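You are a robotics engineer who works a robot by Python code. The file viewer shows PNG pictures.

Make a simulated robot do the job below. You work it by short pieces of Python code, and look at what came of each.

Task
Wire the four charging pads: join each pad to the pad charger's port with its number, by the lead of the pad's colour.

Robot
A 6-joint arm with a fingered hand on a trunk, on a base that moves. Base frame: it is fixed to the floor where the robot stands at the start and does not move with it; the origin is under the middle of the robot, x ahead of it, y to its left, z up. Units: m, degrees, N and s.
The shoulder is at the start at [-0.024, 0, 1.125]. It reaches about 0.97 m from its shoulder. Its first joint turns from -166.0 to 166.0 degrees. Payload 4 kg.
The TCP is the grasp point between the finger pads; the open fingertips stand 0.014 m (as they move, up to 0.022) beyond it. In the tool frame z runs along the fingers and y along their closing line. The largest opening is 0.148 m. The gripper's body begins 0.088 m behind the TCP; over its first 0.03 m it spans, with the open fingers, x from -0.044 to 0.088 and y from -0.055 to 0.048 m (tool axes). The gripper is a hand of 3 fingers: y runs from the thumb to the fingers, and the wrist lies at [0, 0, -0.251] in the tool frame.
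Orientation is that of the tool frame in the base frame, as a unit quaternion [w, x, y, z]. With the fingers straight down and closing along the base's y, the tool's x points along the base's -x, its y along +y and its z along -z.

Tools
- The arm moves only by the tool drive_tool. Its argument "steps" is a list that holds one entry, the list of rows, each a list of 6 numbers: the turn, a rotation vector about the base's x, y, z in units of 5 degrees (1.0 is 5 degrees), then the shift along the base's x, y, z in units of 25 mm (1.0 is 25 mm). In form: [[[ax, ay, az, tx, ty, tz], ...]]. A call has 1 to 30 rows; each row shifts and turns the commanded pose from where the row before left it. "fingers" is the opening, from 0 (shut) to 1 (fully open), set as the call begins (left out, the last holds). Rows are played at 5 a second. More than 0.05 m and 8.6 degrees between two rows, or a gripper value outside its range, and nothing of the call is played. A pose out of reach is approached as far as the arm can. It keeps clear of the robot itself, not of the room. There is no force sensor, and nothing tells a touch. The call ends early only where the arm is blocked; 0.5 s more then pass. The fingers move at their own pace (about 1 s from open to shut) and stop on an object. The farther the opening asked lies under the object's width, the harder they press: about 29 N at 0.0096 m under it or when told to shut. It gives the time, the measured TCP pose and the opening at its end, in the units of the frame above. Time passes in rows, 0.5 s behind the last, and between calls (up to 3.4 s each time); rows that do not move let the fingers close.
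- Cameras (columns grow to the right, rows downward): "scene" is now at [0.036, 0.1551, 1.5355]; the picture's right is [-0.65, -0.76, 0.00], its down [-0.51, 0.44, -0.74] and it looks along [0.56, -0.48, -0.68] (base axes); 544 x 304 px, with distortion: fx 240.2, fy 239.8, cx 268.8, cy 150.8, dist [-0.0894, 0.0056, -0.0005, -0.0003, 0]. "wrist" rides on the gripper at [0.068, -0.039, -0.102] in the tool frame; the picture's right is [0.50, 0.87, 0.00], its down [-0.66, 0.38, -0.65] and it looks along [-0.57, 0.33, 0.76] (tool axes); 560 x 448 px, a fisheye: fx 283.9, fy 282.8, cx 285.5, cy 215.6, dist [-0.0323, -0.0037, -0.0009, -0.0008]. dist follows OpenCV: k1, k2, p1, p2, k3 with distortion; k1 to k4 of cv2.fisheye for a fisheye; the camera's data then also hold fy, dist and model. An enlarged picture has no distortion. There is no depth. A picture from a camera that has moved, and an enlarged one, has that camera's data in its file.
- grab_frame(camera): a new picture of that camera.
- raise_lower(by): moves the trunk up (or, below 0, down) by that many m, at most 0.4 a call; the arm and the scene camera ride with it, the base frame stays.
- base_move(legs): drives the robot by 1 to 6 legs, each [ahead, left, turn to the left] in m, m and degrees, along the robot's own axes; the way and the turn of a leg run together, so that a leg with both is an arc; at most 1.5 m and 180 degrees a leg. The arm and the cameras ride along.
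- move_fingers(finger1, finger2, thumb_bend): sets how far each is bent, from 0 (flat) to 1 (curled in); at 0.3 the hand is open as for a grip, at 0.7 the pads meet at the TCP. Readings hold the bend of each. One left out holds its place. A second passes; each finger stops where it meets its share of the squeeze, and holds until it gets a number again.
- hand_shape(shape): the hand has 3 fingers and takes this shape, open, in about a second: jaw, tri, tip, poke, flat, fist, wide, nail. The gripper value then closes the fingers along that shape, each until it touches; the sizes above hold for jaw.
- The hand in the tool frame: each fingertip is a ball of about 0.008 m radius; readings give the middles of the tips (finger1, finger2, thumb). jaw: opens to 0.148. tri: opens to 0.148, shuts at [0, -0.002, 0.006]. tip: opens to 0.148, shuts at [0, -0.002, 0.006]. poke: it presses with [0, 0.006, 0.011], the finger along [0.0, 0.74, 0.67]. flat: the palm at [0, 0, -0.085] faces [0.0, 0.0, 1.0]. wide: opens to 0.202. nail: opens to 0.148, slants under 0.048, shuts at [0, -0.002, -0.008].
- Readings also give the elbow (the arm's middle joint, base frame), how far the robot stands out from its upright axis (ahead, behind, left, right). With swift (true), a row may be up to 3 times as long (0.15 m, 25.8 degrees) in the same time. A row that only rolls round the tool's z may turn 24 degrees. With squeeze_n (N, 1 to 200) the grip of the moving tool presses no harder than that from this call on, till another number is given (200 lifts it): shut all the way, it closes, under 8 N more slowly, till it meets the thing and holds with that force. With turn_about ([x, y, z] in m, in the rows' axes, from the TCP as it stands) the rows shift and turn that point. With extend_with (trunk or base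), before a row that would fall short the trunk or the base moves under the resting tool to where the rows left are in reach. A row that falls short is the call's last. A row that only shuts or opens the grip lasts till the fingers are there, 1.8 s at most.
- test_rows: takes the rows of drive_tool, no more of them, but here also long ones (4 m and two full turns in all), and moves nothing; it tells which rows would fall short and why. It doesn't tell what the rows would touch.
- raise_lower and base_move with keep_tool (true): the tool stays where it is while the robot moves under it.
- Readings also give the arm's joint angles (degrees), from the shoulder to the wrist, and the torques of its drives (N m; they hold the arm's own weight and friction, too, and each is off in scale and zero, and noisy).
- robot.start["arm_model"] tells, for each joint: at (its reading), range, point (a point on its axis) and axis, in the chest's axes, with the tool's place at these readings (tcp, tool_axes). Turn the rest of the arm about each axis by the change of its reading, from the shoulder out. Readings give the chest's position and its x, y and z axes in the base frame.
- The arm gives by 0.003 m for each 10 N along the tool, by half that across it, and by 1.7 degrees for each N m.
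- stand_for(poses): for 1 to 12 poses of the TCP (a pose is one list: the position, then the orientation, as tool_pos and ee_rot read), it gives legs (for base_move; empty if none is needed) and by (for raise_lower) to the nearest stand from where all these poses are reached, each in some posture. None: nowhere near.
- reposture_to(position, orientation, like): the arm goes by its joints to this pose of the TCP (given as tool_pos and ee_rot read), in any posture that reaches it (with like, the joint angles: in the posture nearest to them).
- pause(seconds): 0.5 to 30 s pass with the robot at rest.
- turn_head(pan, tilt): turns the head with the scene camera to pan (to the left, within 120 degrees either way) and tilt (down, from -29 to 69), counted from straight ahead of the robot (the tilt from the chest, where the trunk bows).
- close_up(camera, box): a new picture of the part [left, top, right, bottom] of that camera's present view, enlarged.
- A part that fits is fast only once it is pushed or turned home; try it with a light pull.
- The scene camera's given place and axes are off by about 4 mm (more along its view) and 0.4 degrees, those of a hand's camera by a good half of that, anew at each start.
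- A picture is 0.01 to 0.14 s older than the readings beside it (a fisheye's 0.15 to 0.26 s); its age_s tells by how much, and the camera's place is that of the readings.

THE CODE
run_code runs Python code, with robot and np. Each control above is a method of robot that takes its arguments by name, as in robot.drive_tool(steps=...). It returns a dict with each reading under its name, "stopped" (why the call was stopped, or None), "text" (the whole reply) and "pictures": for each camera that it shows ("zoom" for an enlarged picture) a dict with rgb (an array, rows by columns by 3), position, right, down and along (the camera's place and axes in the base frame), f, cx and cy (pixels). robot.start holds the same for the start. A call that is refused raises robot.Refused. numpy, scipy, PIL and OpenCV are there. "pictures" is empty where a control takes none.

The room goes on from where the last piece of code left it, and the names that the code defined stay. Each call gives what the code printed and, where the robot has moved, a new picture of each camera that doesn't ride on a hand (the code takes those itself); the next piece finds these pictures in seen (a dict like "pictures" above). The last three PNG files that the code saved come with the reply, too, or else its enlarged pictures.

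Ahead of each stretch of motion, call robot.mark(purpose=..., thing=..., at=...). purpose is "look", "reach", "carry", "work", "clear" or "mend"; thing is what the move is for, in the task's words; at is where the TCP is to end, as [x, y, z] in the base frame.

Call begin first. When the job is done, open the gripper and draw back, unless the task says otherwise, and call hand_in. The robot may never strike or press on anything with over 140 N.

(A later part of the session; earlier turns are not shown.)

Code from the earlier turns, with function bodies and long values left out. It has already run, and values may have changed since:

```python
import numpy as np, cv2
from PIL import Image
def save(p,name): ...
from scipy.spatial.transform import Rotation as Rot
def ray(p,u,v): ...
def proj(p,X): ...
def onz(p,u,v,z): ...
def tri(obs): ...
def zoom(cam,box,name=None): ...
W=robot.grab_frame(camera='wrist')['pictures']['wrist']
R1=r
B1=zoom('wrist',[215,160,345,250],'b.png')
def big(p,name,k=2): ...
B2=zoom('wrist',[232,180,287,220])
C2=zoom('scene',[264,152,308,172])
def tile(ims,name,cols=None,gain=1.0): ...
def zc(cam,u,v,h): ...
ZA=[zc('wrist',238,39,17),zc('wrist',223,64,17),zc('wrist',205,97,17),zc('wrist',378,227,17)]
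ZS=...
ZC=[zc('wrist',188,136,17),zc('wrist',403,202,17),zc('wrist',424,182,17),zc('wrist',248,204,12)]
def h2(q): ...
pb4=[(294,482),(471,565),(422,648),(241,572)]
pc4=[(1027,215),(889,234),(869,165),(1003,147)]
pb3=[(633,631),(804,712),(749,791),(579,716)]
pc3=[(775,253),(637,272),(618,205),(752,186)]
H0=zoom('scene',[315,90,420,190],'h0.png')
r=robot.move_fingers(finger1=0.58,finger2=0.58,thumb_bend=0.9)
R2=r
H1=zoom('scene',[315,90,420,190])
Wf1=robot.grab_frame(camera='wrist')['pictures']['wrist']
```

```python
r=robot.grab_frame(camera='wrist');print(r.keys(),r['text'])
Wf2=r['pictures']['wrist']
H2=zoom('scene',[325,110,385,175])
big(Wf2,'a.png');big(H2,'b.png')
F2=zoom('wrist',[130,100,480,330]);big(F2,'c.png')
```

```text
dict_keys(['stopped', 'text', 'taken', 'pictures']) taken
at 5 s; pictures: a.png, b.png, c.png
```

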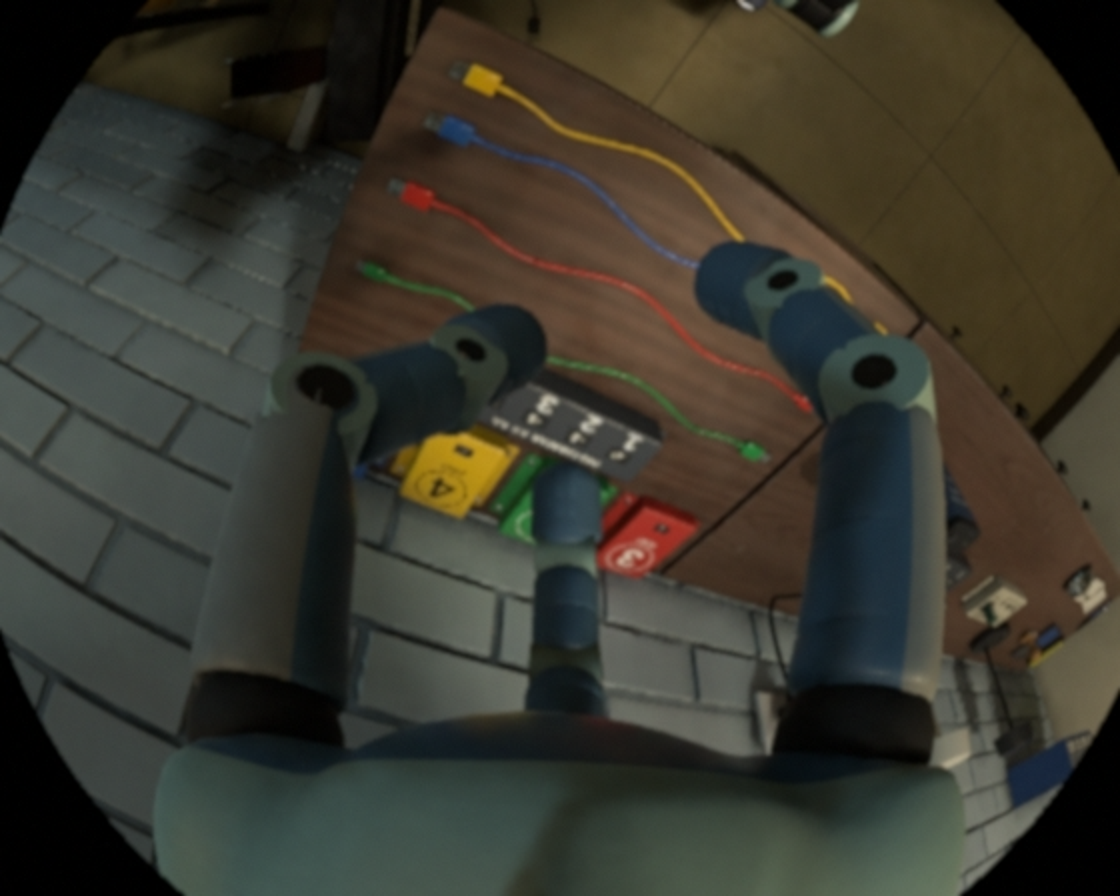

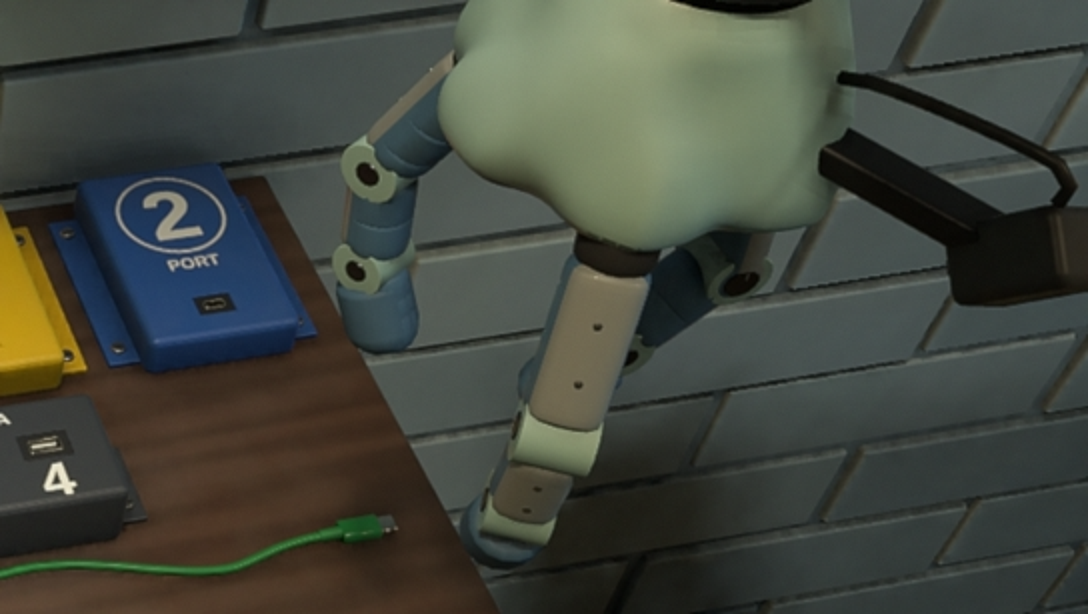

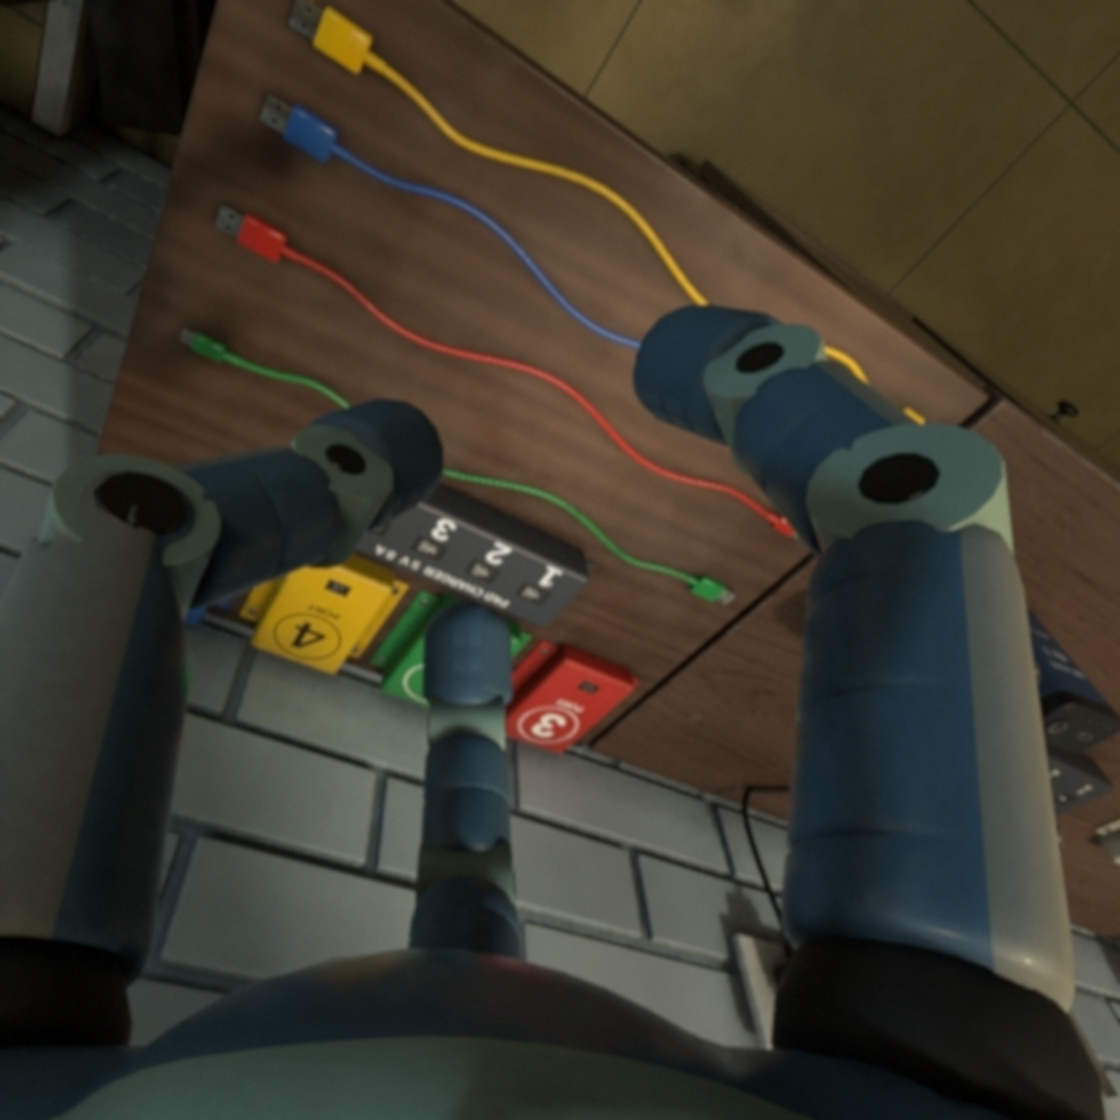

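```python
def RT(r):
    q=r['ee_rot'];return Rot.from_quat([q[1],q[2],q[3],q[0]]).as_matrix(),np.array(r['tool_pos'])
def camR(p): return np.stack([p['right'],p['down'],p['along']],1)
Rt,Pt=RT(R2)
print('cam in tool',Rt.T@(F2['position']-Pt),'\n',Rt.T@camR(F2))
def overlay(p,pts,name,k=2,rad=None):
    im=cv2.resize(p['rgb'],None,fx=k,fy=k,interpolation=cv2.INTER_CUBIC)
    for X in pts:
        q=(proj(p,X)[0]+.5)*k-.5
        cv2.drawMarker(im,(int(round(q[0])),int(round(q[1]))),(255,0,255),cv2.MARKER_CROSS,10,1)
        if rad:
            d=(np.array(X)-p['position'])@p['along']
            cv2.circle(im,(int(q[0]),int(q[1])),int(k*p['f']*rad/d),(255,255,0),1)
    Image.fromarray(im).save(name)
tips=[Pt+Rt@np.array(t) for t in R2['fingertips']]
overlay(F2,tips,'a.png',2,0.008);overlay(H2,tips,'b.png',2,0.008)
```

```text
cam in tool [ 0.0685 -0.0406 -0.1022] 
 [[ 0.5018 -0.6565 -0.5631]
 [ 0.865   0.3787  0.3292]
 [-0.0029 -0.6523  0.7579]]
at 5 s; pictures: a.png, b.png
```

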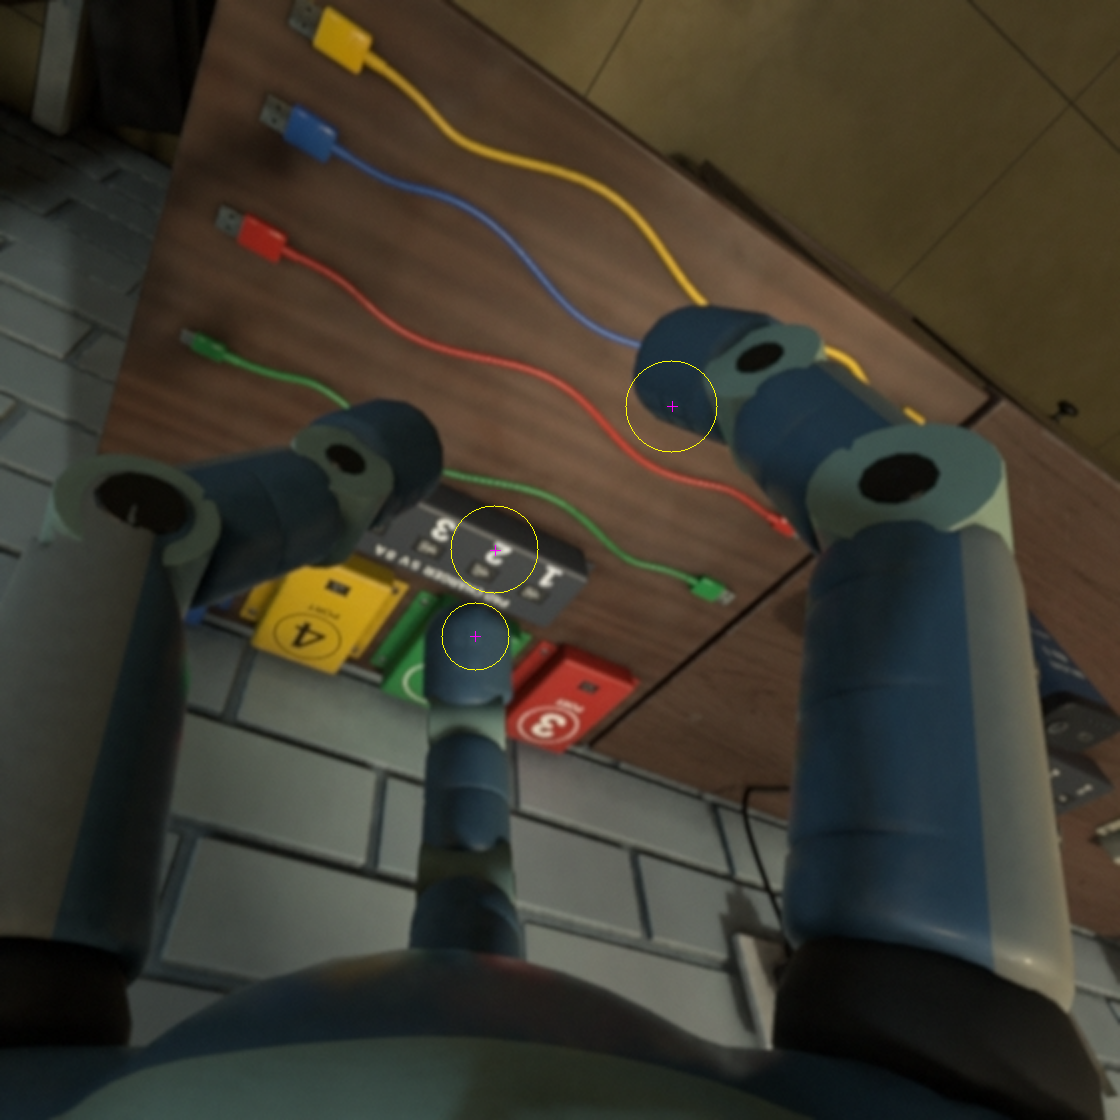

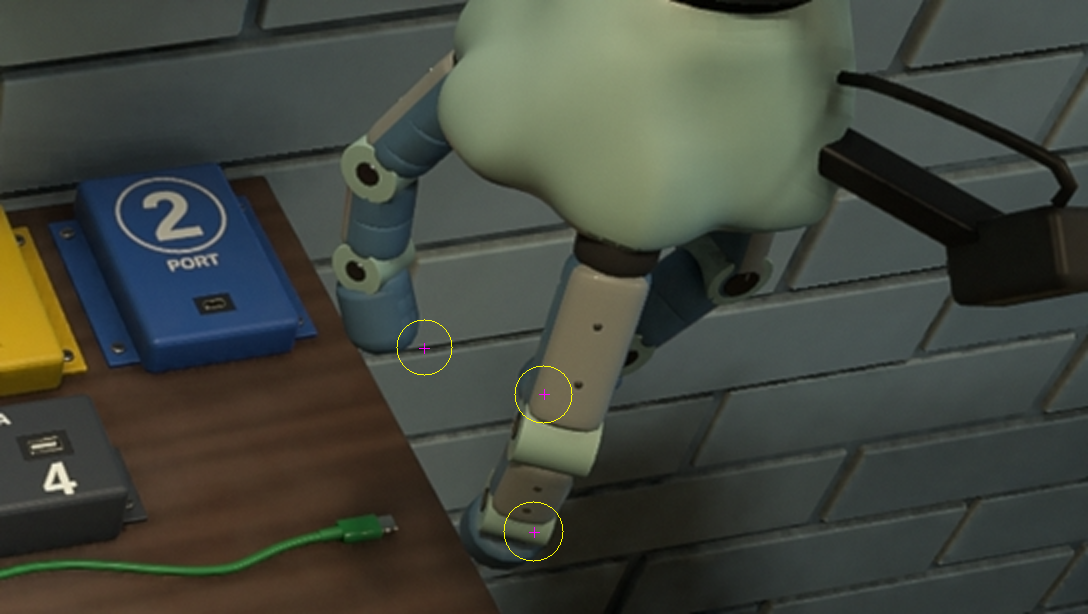

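```python
zt=0.78
FRc=onz(W,*h2((441,10)),zt);FLc=onz(W,*h2((918,319)),zt);BLc=onz(W,*h2((661,570)),zt)
print(FRc,FLc,BLc)
uu=(FRc-FLc);print(np.linalg.norm(uu));uu/=np.linalg.norm(uu);print(np.degrees(np.arctan2(uu[1],uu[0]))+90)
nn=(BLc-FLc);print(np.linalg.norm(nn),np.degrees(np.arctan2(nn[1],nn[0])))
hd=np.radians(-17.0)
N=np.array([np.cos(hd),np.sin(hd),0]);U=np.array([np.sin(hd),-np.cos(hd),0]);Z=np.array([0,0,1.])
O=FLc.copy()
TB=np.stack([U,N,Z],1)   # table frame (u right, n to wall, h up), right handed
def T(X): return (np.array(X)-O)@TB
def B(t): return O+TB@np.array(t,float)
for n,q in [('yA',(483,82)),('bA',(457,131)),('rA',(418,197)),('gC',(374,273)),('gA',(750,451))]:
    print(n,T(onz(W,*h2(q),zt+0.008)))
for n,q in [('rC',(403,202)),('bC',(424,182))]: print(n,T(onz(W,*q,zt+0.006)))
for n,q in [('p1',(404,379)),('p2',(319,342)),('p3',(231,303)),('p4',(136,263))]: print(n,T(onz(B1,*q,0.815)))
for n,q in [('pad4',(80,369)),('pad1',(302,459)),('pad3',(498,535))]: print(n,T(onz(B1,*q,0.80)))
print('tcp',T(R2['tool_pos']),'robot',T([0.1775,-0.2099,0]))
Sx=seen['scene']
for n,q,z in [('chair top',(478,125),0.8),('chair seat',(440,200),0.45),('case',(378,203),0.35)]: print(n,T(onz(Sx,*q,z)))

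def Rq(R):
    q=Rot.from_matrix(R).as_quat();return [q[3],q[0],q[1],q[2]]
CMD={'R':RT(R2)[0],'P':RT(R2)[1]}
LAST={'r':R2}
def path_rows(wps,v=0.035,w=6.5,nmin=1,start=None,tail=0):
    """smooth rows through waypoints [(P,R),...]; corners rounded, eased at both ends"""
    P0,R0=start or (CMD['P'],CMD['R'])
    Ps=[np.array(P0)]+[np.array(p) for p,_ in wps];Rs=[R0]+[r for _,r in wps]
    L=[max(np.linalg.norm(Ps[i+1]-Ps[i])/v,np.degrees(Rot.from_matrix(Rs[i+1]@Rs[i].T).magnitude())/w,1e-6) for i in range(len(wps))]
    s=np.concatenate([[0],np.cumsum(L)]);tot=s[-1]
    from scipy.spatial.transform import Slerp
    sl=Slerp(s,Rot.from_matrix(Rs));Pa=np.array(Ps)
    n=max(nmin,int(np.ceil(tot+(1.5 if tot>1.5 else 0))))
    e=min(2.0,n/2)
    t=np.linspace(0,n,2001);vel=np.minimum(1,np.minimum(t,n-t)/e+0.15);c=np.concatenate([[0],np.cumsum((vel[1:]+vel[:-1])/2)]);c*=tot/c[-1]
    ss=np.interp(np.arange(1,n+1),t,c);ss[-1]=tot
    out=[]
    for x in ss:
        hw=min(0.8,x,tot-x) if len(wps)>1 else 0
        xs=np.clip(x+np.linspace(-hw,hw,7),0,tot)
        p=np.array([np.interp(xs,s,Pa[:,k]).mean() for k in range(3)]);out.append((p,sl(xs).mean().as_matrix()))
    rows=[];pp,rp=np.array(P0),R0
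    for p,r_ in out:
        rv=np.degrees(Rot.from_matrix(r_@rp.T).as_rotvec())/5
        rows.append([float(a) for a in np.concatenate([rv,(p-pp)/0.025])]);pp,rp=p,r_
    rows+=[[0.]*6]*tail
    return rows
def show(r):
    R_,P_=RT(r)
    print('t',r['t'],'tcp(T)',T(P_)*1000,'err mm(T)',(P_-CMD['P'])@TB*1000,'rot err',np.degrees(Rot.from_matrix(R_@CMD['R'].T).as_rotvec())@TB,'stopped',r['stopped'])
    print(' bend',r['bend'],'tips',r['fingertips'],'\n q',r['joint angles'],'tau',r['joint torques'])
def go(wps,v=0.035,w=6.5,nmin=1,tail=0,quiet=False,**kw):
    rows=path_rows(wps,v,w,nmin,tail=tail)
    for i in range(0,len(rows),30):
        r=robot.drive_tool(steps=[rows[i:i+30]],**kw)
        if r['stopped']: break
    CMD['P'],CMD['R']=np.array(wps[-1][0]),wps[-1][1]
    LAST['r']=r
    if not quiet or r['stopped']: show(r)
    if r['stopped'] or 'short' in r['text']: print(r['text'])
    return r
def test(wps,start=None):
    P0,R0=CMD['P'],CMD['R'];rows=[]
    for p,r_ in wps:
        rows.append([float(a) for a in np.concatenate([np.degrees(Rot.from_matrix(r_@R0.T).as_rotvec())/5,(p-P0)/0.025])]);P0,R0=p,r_
    r=robot.test_rows(steps=[rows]);print(r['text']);return r
def Rgrasp(p,t,a):
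    """tool orientation for plug axis p, top face normal t, slant a (deg); thumb on the top-face side"""
    a=np.radians(a);z=np.cos(a)*p-np.sin(a)*t;y=-np.sin(a)*p-np.cos(a)*t
    return np.stack([np.cross(y,z),y,z],1)
Rl=Rgrasp(U,Z,100);Pl=B([0.50,0.16,0.05])
test([(Pl,Rl)])
camT=np.array([0.068,-0.039,-0.102]);RcT=Rt.T@camR(F2)
def fakecam(P,R,base=W):
    Rc=R@RcT;d={k:v for k,v in base.items() if k!='rgb'};d.update(position=P+R@camT,right=Rc[:,0],down=Rc[:,1],along=Rc[:,2]);return d
fc=fakecam(Pl,Rl);print(T(fc['position']))
print(proj(fc,[B([0.425,n_,0.004]) for n_ in (0.04,0.085,0.14,0.2)]))
```

```text
[ 0.4355 -0.5374  0.78  ] [ 0.5739 -0.0883  0.78  ] [ 0.9759 -0.2112  0.78  ]
0.4700061501004928
-17.126225232666314
0.42035711895934263 -17.009441664169433
yA [0.4172 0.0345 0.008 ]
bA [0.4168 0.0747 0.008 ]
rA [0.4211 0.1328 0.008 ]
gC [0.4292 0.2068 0.008 ]
gA [0.0475 0.2074 0.008 ]
rC [0.0359 0.1345 0.006 ]
bC [0.0321 0.0775 0.006 ]
p1 [0.1722 0.2572 0.035 ]
p2 [0.2144 0.257  0.035 ]
p3 [0.2559 0.2566 0.035 ]
p4 [0.2977 0.2571 0.035 ]
pad4 [0.2911 0.3347 0.02  ]
pad1 [0.1772 0.3363 0.02  ]
pad3 [0.0635 0.3358 0.02  ]
tcp [0.3418 0.0468 0.3005] robot [ 0.2322 -0.3435 -0.78  ]
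chair top [1.2234 0.2927 0.02  ]
chair seat [ 1.0645  0.1127 -0.33  ]
case [ 0.7828  0.2231 -0.43  ]
every row is in reach
fingertips at the last pose, as now bent (base frame): [[0.554, -0.584, 0.825], [0.619, -0.604, 0.824], [0.581, -0.61, 0.835]]
[0.5561 0.092  0.1437]
[[470.0944  59.1214]
 [432.6044 107.0382]
 [382.5177 166.876 ]
 [332.2133 223.3896]]
at 5 s; pictures: scene
```

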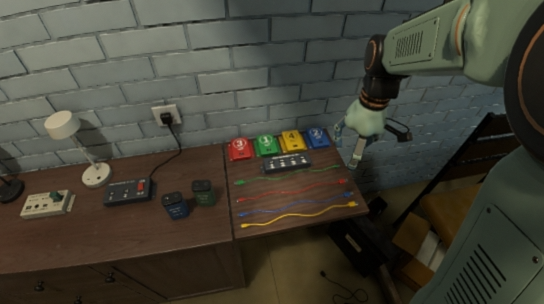

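```python
Rl=Rgrasp(U,Z,110);Pl=B([0.46,0.105,0.085])
fc=fakecam(Pl,Rl);print(T(fc['position']))
print(proj(fc,[B([0.44,n_,0.004]) for n_ in (0.035,0.075,0.133,0.207)]))
robot.mark(purpose='look',thing='open ends of the leads\' wide plugs',at=list(map(float,Pl)))
r=go([(Pl,Rl)],tail=1)
W2=robot.grab_frame(camera='wrist')['pictures']['wrist'];R3=r;big(W2,'a.png')
def zw(cam,X,h):
    p=robot.grab_frame(camera=cam)['pictures'][cam];q=proj(p,X)[0]
    hh=h*(0.56 if cam=='scene' else 1);H_,W_=p['rgb'].shape[:2]
    u_=np.clip(q[0],h,W_-h-1);v_=np.clip(q[1],hh,H_-hh-1)
    return zoom(cam,[u_-h,v_-hh,u_+h,v_+hh])
ZB=[zw('wrist',B([0.425,n_,0.004]),36) for n_ in (0.035,0.075,0.133,0.207)]
tile(ZB,'b.png',2,1.5)
```

```text
[0.5315 0.037  0.1675]
[[328.0068  38.9025]
 [295.3093  87.3261]
 [254.6596 152.99  ]
 [217.8572 218.2474]]
t 7.5 tcp(T) [459.8846 105.5404  85.2   ] err mm(T) [-0.1154  0.5404  0.2   ] rot err [0.0667 0.1535 0.2835] stopped None
 bend [0.57, 0.57, 0.93] tips [[0.0282, 0.0165, 0.0059], [-0.0279, 0.0152, 0.0066], [0.0002, 0.0216, -0.0207]] 
 q [33.3, 43.8, 0.0, 88.8, 25.6, 55.6, -141.2] tau [2.77, -22.39, -0.07, -4.74, 0.09, 0.01, -0.16]
at 8 s; pictures: scene, a.png, b.png
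```

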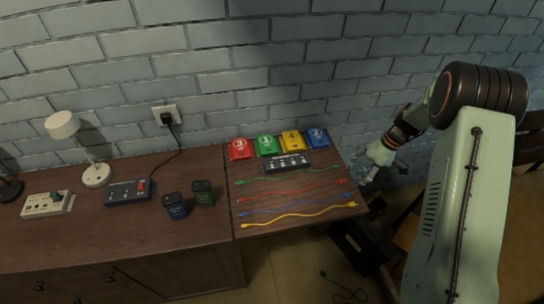

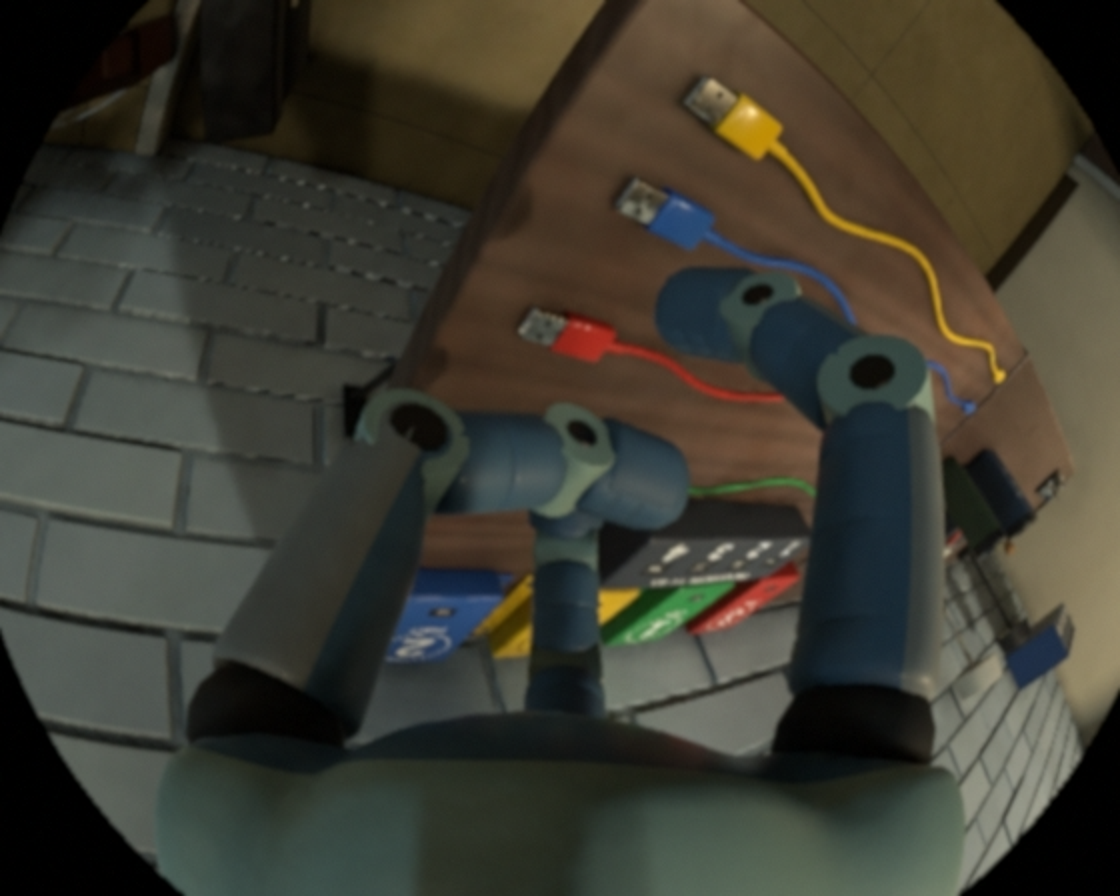

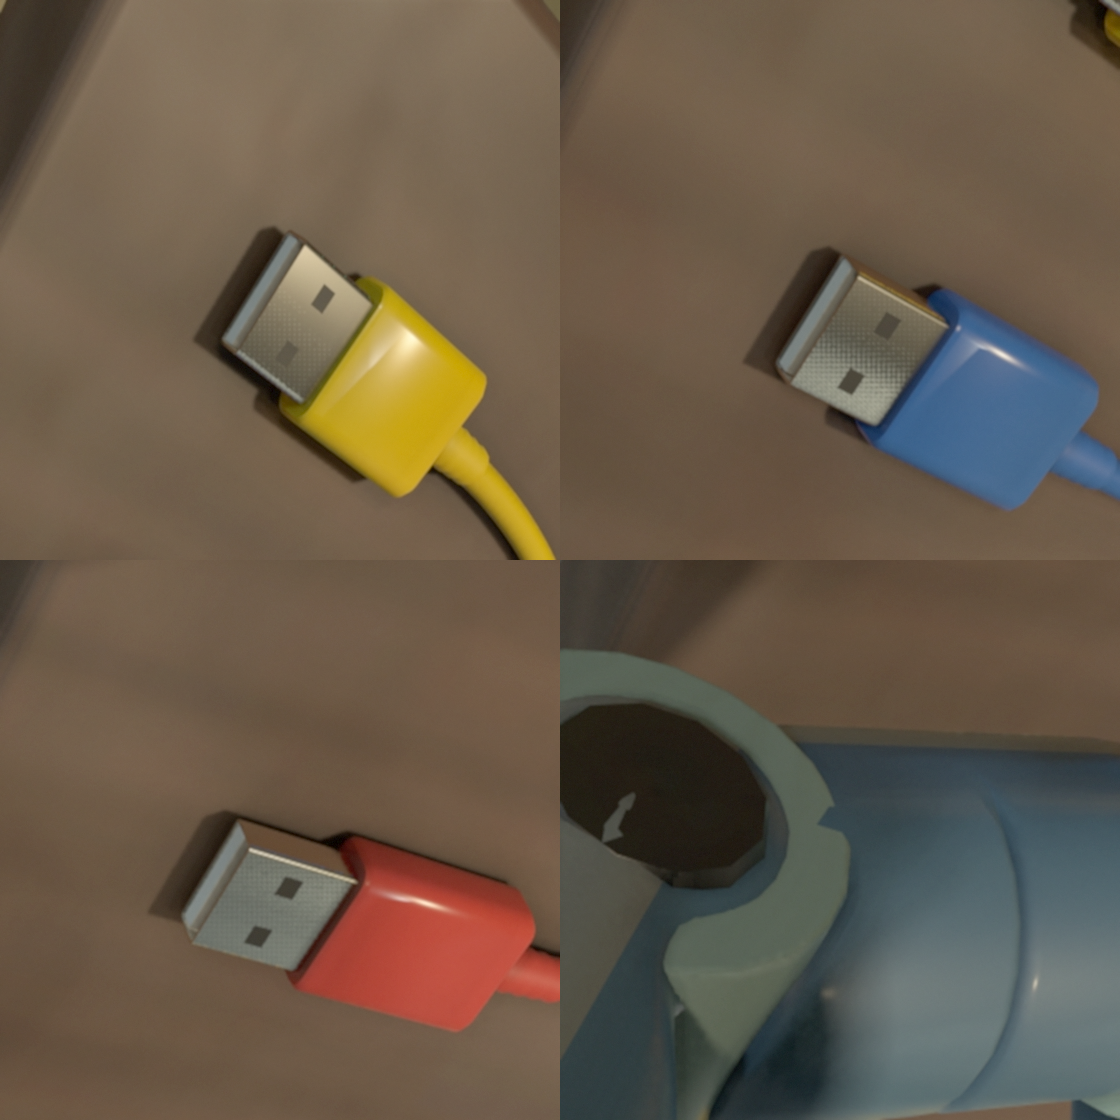

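```python
ZE=[zc('wrist',349,46,11),zc('wrist',313,97,11),zc('wrist',264,162,11)]
FF=zoom('wrist',[250,110,470,330])
tile(ZE+[FF],'b.png',2,1.3)
```

```text
at 8 s; pictures: b.png
```

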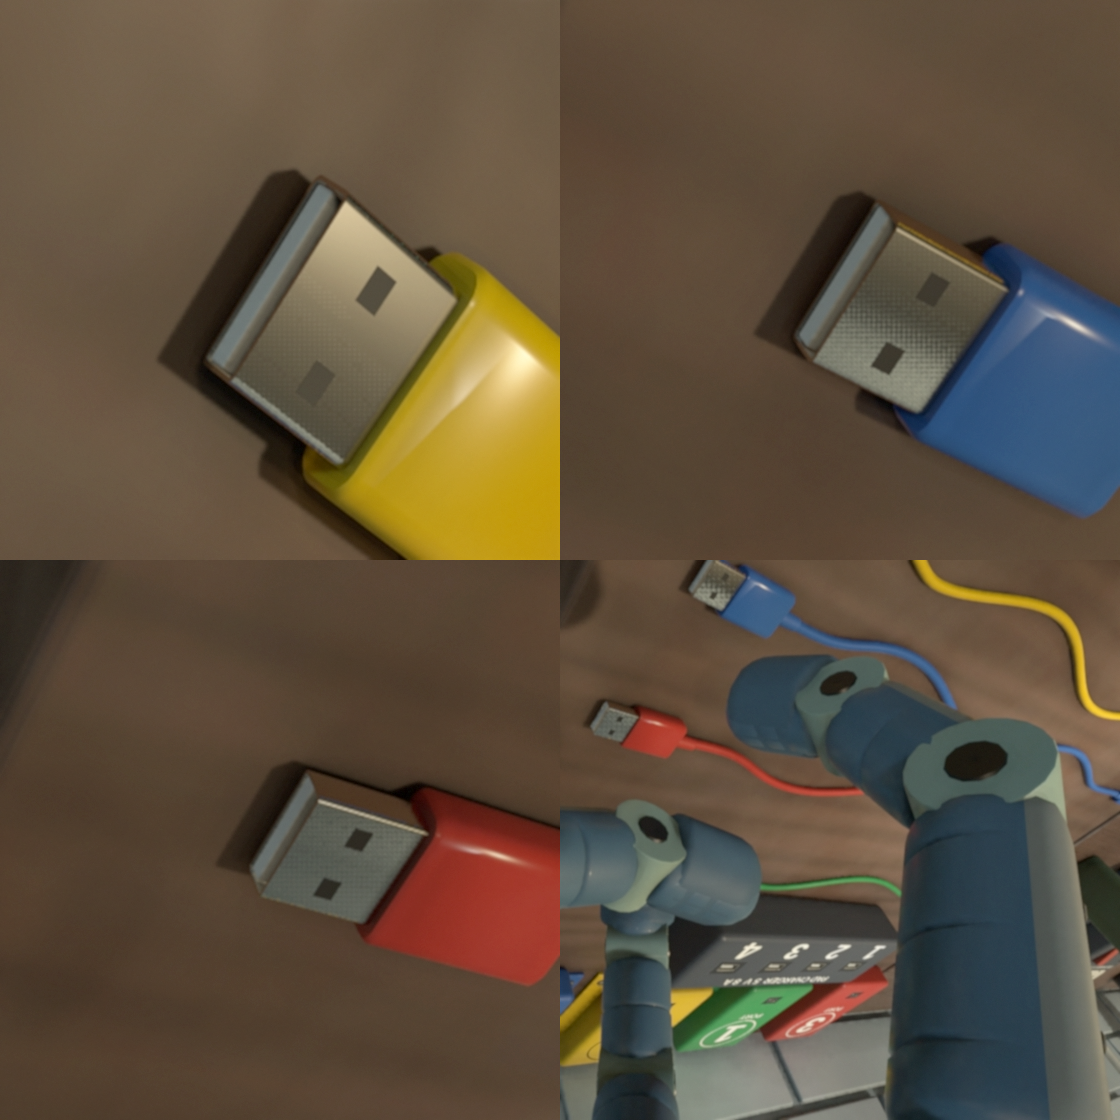

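```python
def rect(p,c,half,z,ppm=20,ax=None):
    """top view of plane height z (table h) about c=(u,n); ppm px per mm; up = toward the wall"""
    hx,hy=half
    xs=np.arange(-hx*ppm,hx*ppm)/ppm/1000;ys=-np.arange(-hy*ppm,hy*ppm)/ppm/1000
    gx,gy=np.meshgrid(xs+c[0],ys+c[1])
    X=O+np.stack([gx,gy,np.full_like(gx,z)],-1).reshape(-1,3)@TB.T
    q=proj(p,X).reshape(gx.shape+(2,)).astype(np.float32)
    return cv2.remap(p['rgb'],q[...,0],q[...,1],cv2.INTER_CUBIC)
P4=zw('wrist',B([0.29,0.257,0.035]),25)
P4s=zw('scene',B([0.29,0.257,0.035]),20)
PW=zoom('wrist',[200,240,420,340])
tile([rect(p,(0.2977,0.257),(22,18),0.035,12) for p in (B2,P4,P4s,C2)],'a.png',2,1.3)
big(P4,'b.png');big(PW,'c.png')
```

```text
at 8 s; pictures: a.png, b.png, c.png
```

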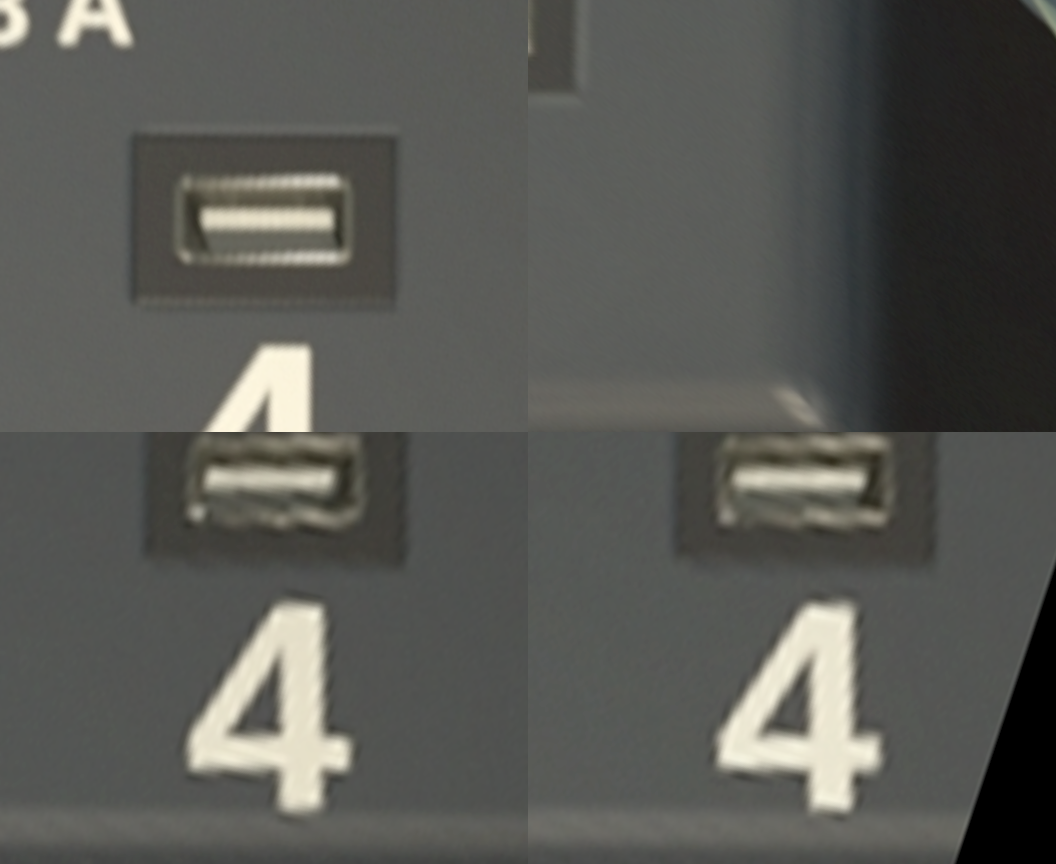

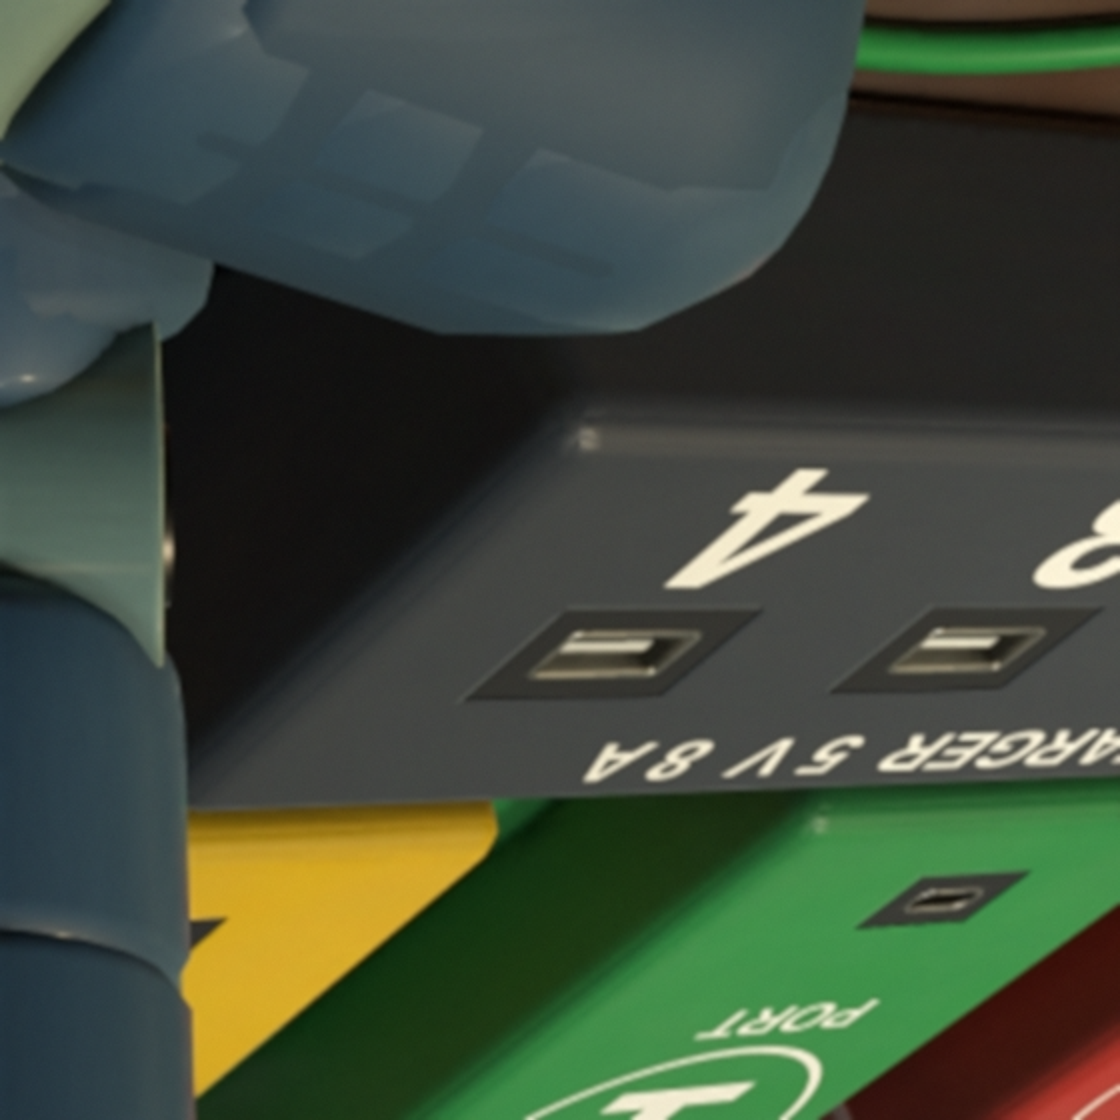

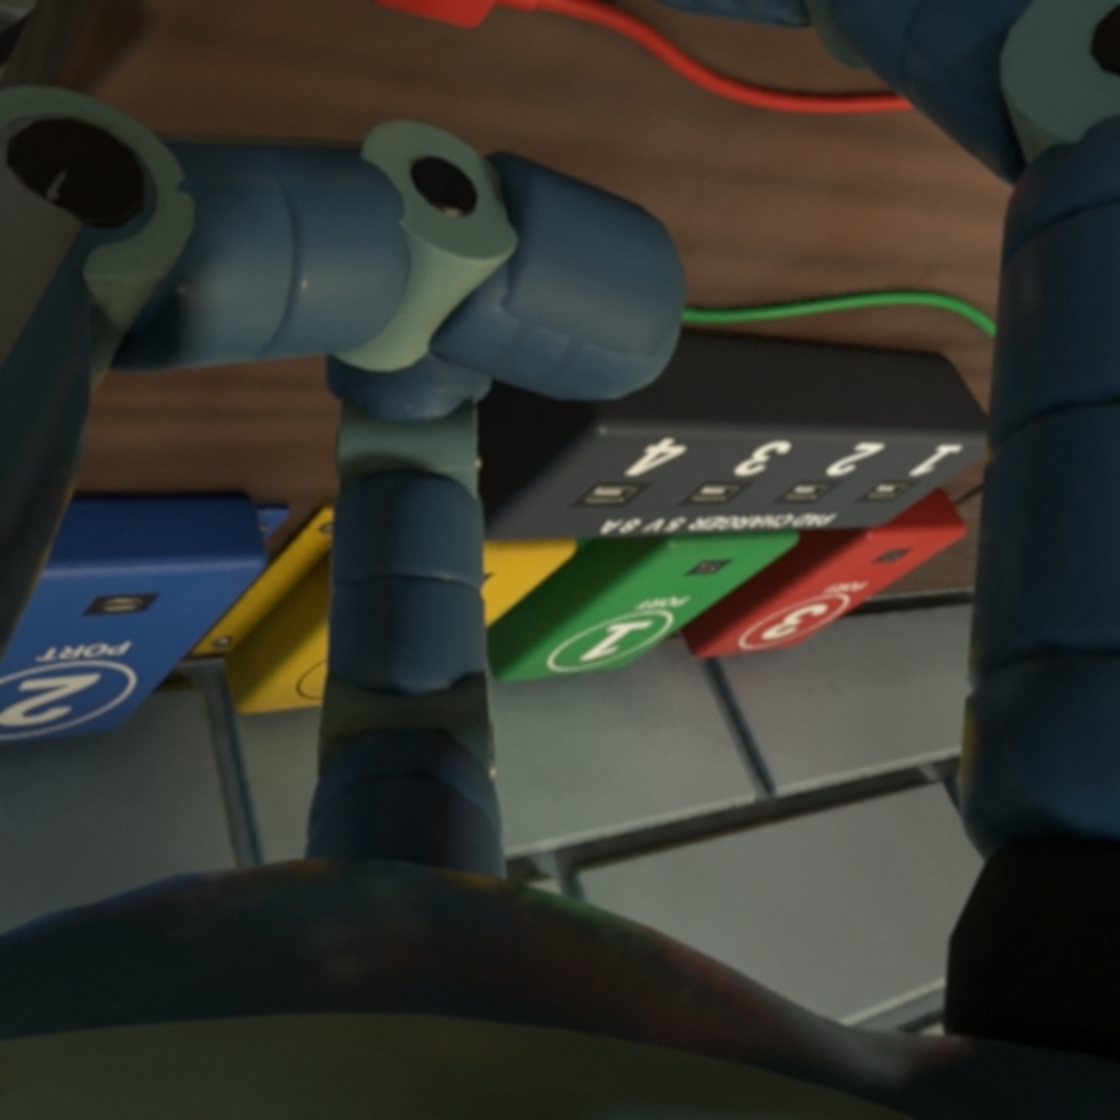

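```python
pp4=[(570,610),(765,609),(662,695),(463,701)];pp3=[(932,607),(1106,606),(1002,688),(828,692)]
for a,b in list(zip(pb4,pp4))+list(zip(pb3,pp3)):
    X,e=tri([(B2,*h2(a)),(P4,*h2(b))]);print(T(X)*1000,np.array(e)*1000)
print('holes')
for (pa,qa),(pb,qb) in [((ZA[0],(222,218)),(ZE[0],(376,290))),((ZA[0],(206,264)),(ZE[0],(315,384))),((ZA[1],(243,233)),(ZE[1],(372,290))),((ZA[1],(230,273)),(ZE[1],(328,358))),((ZA[2],(232,237)),(ZE[2],(359,280))),((ZA[2],(221,270)),(ZE[2],(327,329)))]:
    X,e=tri([(pa,*qa),(pb,*qb)]);print(T(X)*1000,np.array(e)*1000)
X,e=tri([(B1,302,459),(P4,*h2((944,899)))]);print('pad1',T(X)*1000,e)
X,e=tri([(B1,498,535),(PW,*h2((892,555)))]);print('pad3',T(X)*1000,e)
```

```text
[311.9387 237.2238  51.9447] [0.3962 0.3962]
[291.1453 237.7346  51.866 ] [0.1894 0.1894]
[290.825  250.9597  51.5779] [0.3635 0.3635]
[311.9053 250.991   51.7065] [0.3309 0.3309]
[272.2235 237.5169  51.7158] [0.4076 0.4076]
[250.8268 238.059   51.6503] [0.1528 0.1528]
[250.6664 251.316   51.536 ] [0.2823 0.2823]
[271.8936 251.0962  51.5671] [0.3762 0.3762]
holes
[432.392   28.8716  24.3435] [0.6836 0.6836]
[432.4805  34.9481  24.4537] [0.6797 0.6797]
[431.5275  68.6922  24.4523] [0.6468 0.6468]
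[431.488   74.6782  24.4416] [0.5754 0.5754]
[436.1422 123.9324  24.6946] [0.4544 0.4544]
[436.1893 129.9512  24.6294] [0.4367 0.4367]
pad1 [187.5434 318.1463  39.3961] [1.8370698026070883e-05, 1.8370698025909015e-05]
pad3 [ 79.349  318.2602  39.064 ] [0.0002603391650732738, 0.00026033916507326935]
at 8 s; pictures: none, as the robot has not moved
```

```python
O[2]=0.798
print('corners',[T(onz(W,*h2(q),0.798)) for q in [(441,10),(918,319),(661,570)]])
print('wall line',[T(onz(PW,*h2(q),0.798)) for q in [(880,605),(960,594)]],T(onz(PW,*h2((190,660)),0.798)))
Rt3,Pt3=RT(R3)
print('cam in tool',Rt3.T@(FF['position']-Pt3))
tips=[Pt3+Rt3@np.array(t) for t in R3['fingertips']]
FG=zoom('wrist',[170,110,480,340])
overlay(FG,tips,'a.png',2,0.008)
HS=zw('scene',Pt3-Rt3[:,2]*0.09,62);big(HS,'b.png')
```

```text
corners [array([ 0.4661, -0.002 ,  0.    ]), array([ 0.0171, -0.001 ,  0.    ]), array([0.0171, 0.4006, 0.    ])]
wall line [array([-0.0554,  0.4229,  0.    ]), array([-0.124,  0.419,  0.   ])] [0.3404 0.4091 0.    ]
cam in tool [ 0.068  -0.0404 -0.1026]
at 8 s; pictures: a.png, b.png
```

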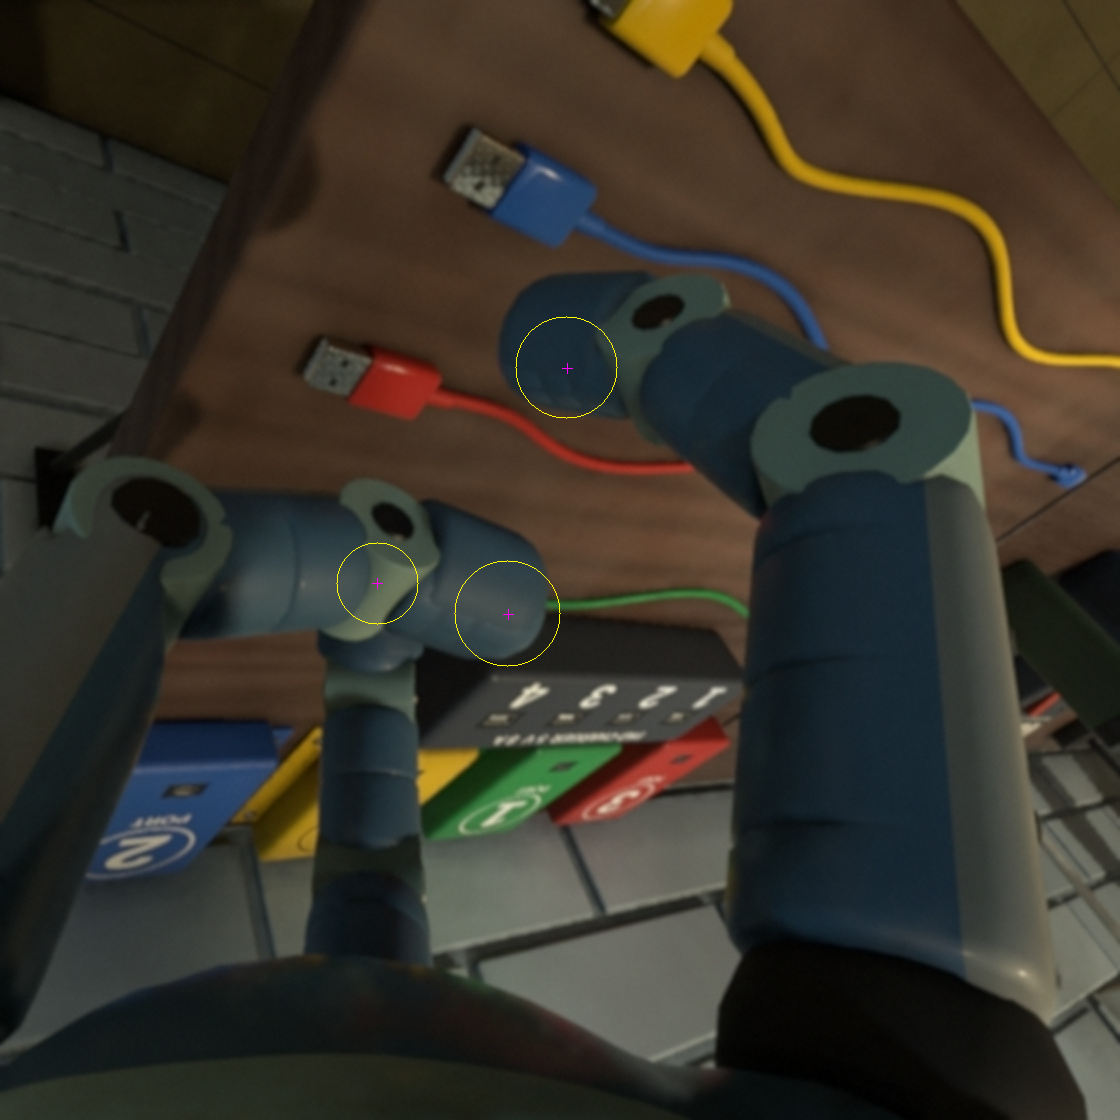

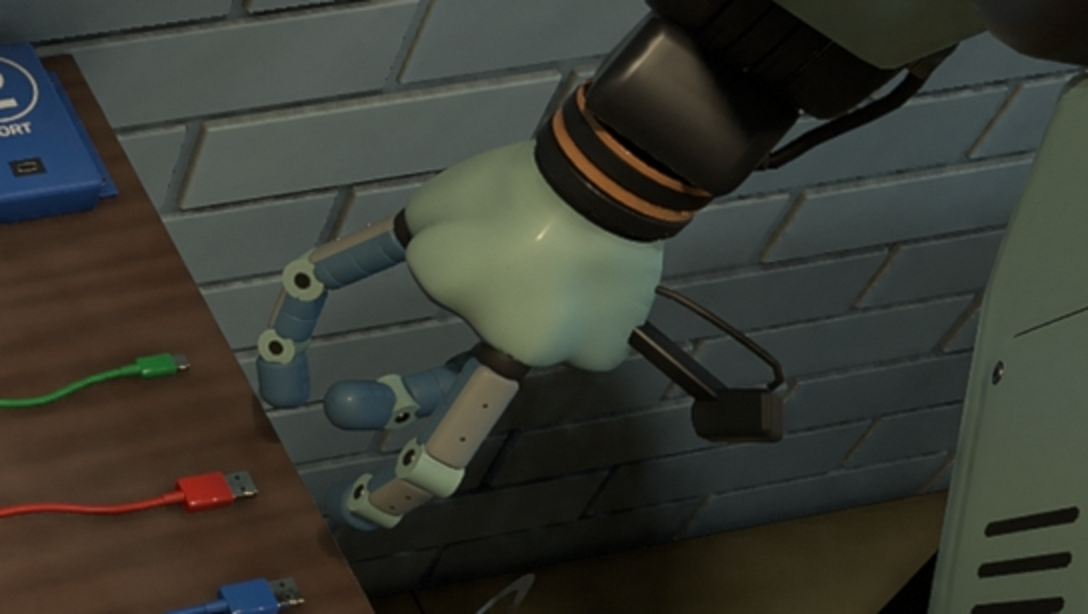

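```python
def fingerplane(p,r,q,az,off):
    R_,P_=RT(r);o,d=ray(p,*q);o=R_.T@(o-P_);d=R_.T@d
    e=np.array([np.cos(np.radians(az)),np.sin(np.radians(az)),0]);m=np.array([-e[1],e[0],0])
    s=(off-o@m)/(d@m);X=o+s*d;return np.array([X@e,X[2]])*1000
for nm,q,az,off in [('f1 DIP',(657,312),30,-0.0095),('f1 PIP',(855,423),30,-0.0105),('th DIP',(393,521),-90,0.0095),('th PIP',(157,513),-90,0.0105),
   ('f1 outline',(560,272),30,0),('f1 outline',(515,295),30,0),('f1 outline',(499,340),30,0),('f1 outline',(515,390),30,0),('f1 outline',(560,413),30,0),('f1 outline',(620,420),30,0),
   ('th outline',(440,502),-90,0),('th outline',(520,535),-90,0),('th outline',(547,580),-90,0),('th outline',(535,635),-90,0),('th outline',(495,657),-90,0),('th outline',(420,648),-90,0)]:
    print(nm,fingerplane(FG,R3,h2(q),az,off))
print('jaw open')
for nm,q,az,off in [('f1 DIP',(453,125),30,-0.0095),('f1 PIP',(470,185),30,-0.0105),('th DIP',(110,127),-90,0.0095),('th PIP',(95,184),-90,0.0105)]:
    print(nm,fingerplane(W,R1,q,az,off))
for nm,q,az,off in [('f2 DIP',(276,348),150,-0.0095),('f2 PIP',(302,281),150,-0.0105),('f2 base',(404,228),150,0),('f2 tip end',(285,406),150,0),('f2 tip L',(258,375),150,0),('f2 tip R',(311,378),150,0)]:
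    print(nm,fingerplane(HS,R3,h2(q),az,off))
print(proj(HS,tips)*2)
```

```text
f1 DIP [46.4976 -6.3726]
f1 PIP [ 56.2933 -40.5631]
th DIP [  4.1105 -23.3656]
th PIP [ 33.2817 -39.8669]
f1 outline [37.1108 35.4882]
f1 outline [28.3151 35.4696]
f1 outline [23.5009 22.8911]
f1 outline [24.1092  6.0552]
f1 outline [29.6518 -4.7213]
f1 outline [ 36.9363 -11.9881]
th outline [-11.0484  -0.3736]
th outline [-27.6554   0.6548]
th outline [-31.7161  -8.3129]
th outline [-26.5364 -22.5647]
th outline [-18.0768 -30.2671]
th outline [ -5.4815 -33.91  ]
jaw open
f1 DIP [ 78.6133 -11.7945]
f1 PIP [ 66.1567 -45.3031]
th DIP [ 80.8255 -15.9712]
th PIP [ 68.6209 -46.4696]
f2 DIP [57.6195 -7.6869]
f2 PIP [ 67.1097 -40.6895]
f2 base [ 51.8086 -82.8404]
f2 tip end [40.2432 17.1531]
f2 tip L [57.0829 14.6519]
f2 tip R [39.9844 -1.9975]
[[376.3102 510.4359]
 [314.8159 403.2274]
 [372.859  414.5093]]
at 8 s; pictures: none, as the robot has not moved
```

```python
def tool_for(M,R,m):  # TCP so that tool point m lies at M
    return np.array(M)-R@np.array(m)
pb=U.copy()
Rg=Rgrasp(pb,Z,45)
Mg=B([0.4085,0.0735,0.010])
Pg=tool_for(Mg,Rg,[0,0.012,0.008])
Ph=Pg+np.array([0,0,0.028])
Ri=Rgrasp(-Z,N,12);Pi=tool_for(B([0.2214,0.2443,0.051]),Ri,[0,0.009,0.008])
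test([(Ph,Rg),(Pg,Rg),(Pg+[0,0,0.06],Rg),(Pi+[0,0,0.03],Ri),(Pi,Ri)])
Ri2=Rgrasp(-Z,N,0)
test([(tool_for(B([0.296,0.318,0.036]),Ri2,[0,0.009,0.008]),Ri2),(tool_for(B([0.404,0.318,0.036]),Ri2,[0,0.009,0.008]),Ri2)])
print(robot.stand_for(poses=[list(map(float,Pg))+list(map(float,Rq(Rg))),list(map(float,Pi))+list(map(float,Rq(Ri)))])['text'])
```

```text
would fall short: row 4, 5 (row 4: joint 6 at its end (1 is at the shoulder); short by 0.013 m and 6.0 degrees; no clear posture reaches the last pose from here; it does with the base 0.071 m ahead and -0.071 to the left; it does with the tool turned by [-13.0, -7.0, 2.0] degrees about the base axes; with extend_with the robot looks for a place from which the rows are in reach)
fingertips at the last pose, as now bent (base frame): [[0.728, -0.396, 0.853], [0.744, -0.343, 0.853], [0.736, -0.369, 0.88]]
would fall short: row 1, 2 (row 1: joint 6 at its end (1 is at the shoulder); short by 0.058 m and 20.0 degrees; another posture of the arm reaches the last pose; with extend_with the robot looks for a place from which the rows are in reach)
fingertips at the last pose, as now bent (base frame): [[0.745, -0.592, 0.836], [0.761, -0.539, 0.836], [0.747, -0.564, 0.863]]
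legs: [[0.075, 0.075, 0.0], [0.0, 0.0, 15.0]]
by: 0.0
at 8 s; pictures: scene
```

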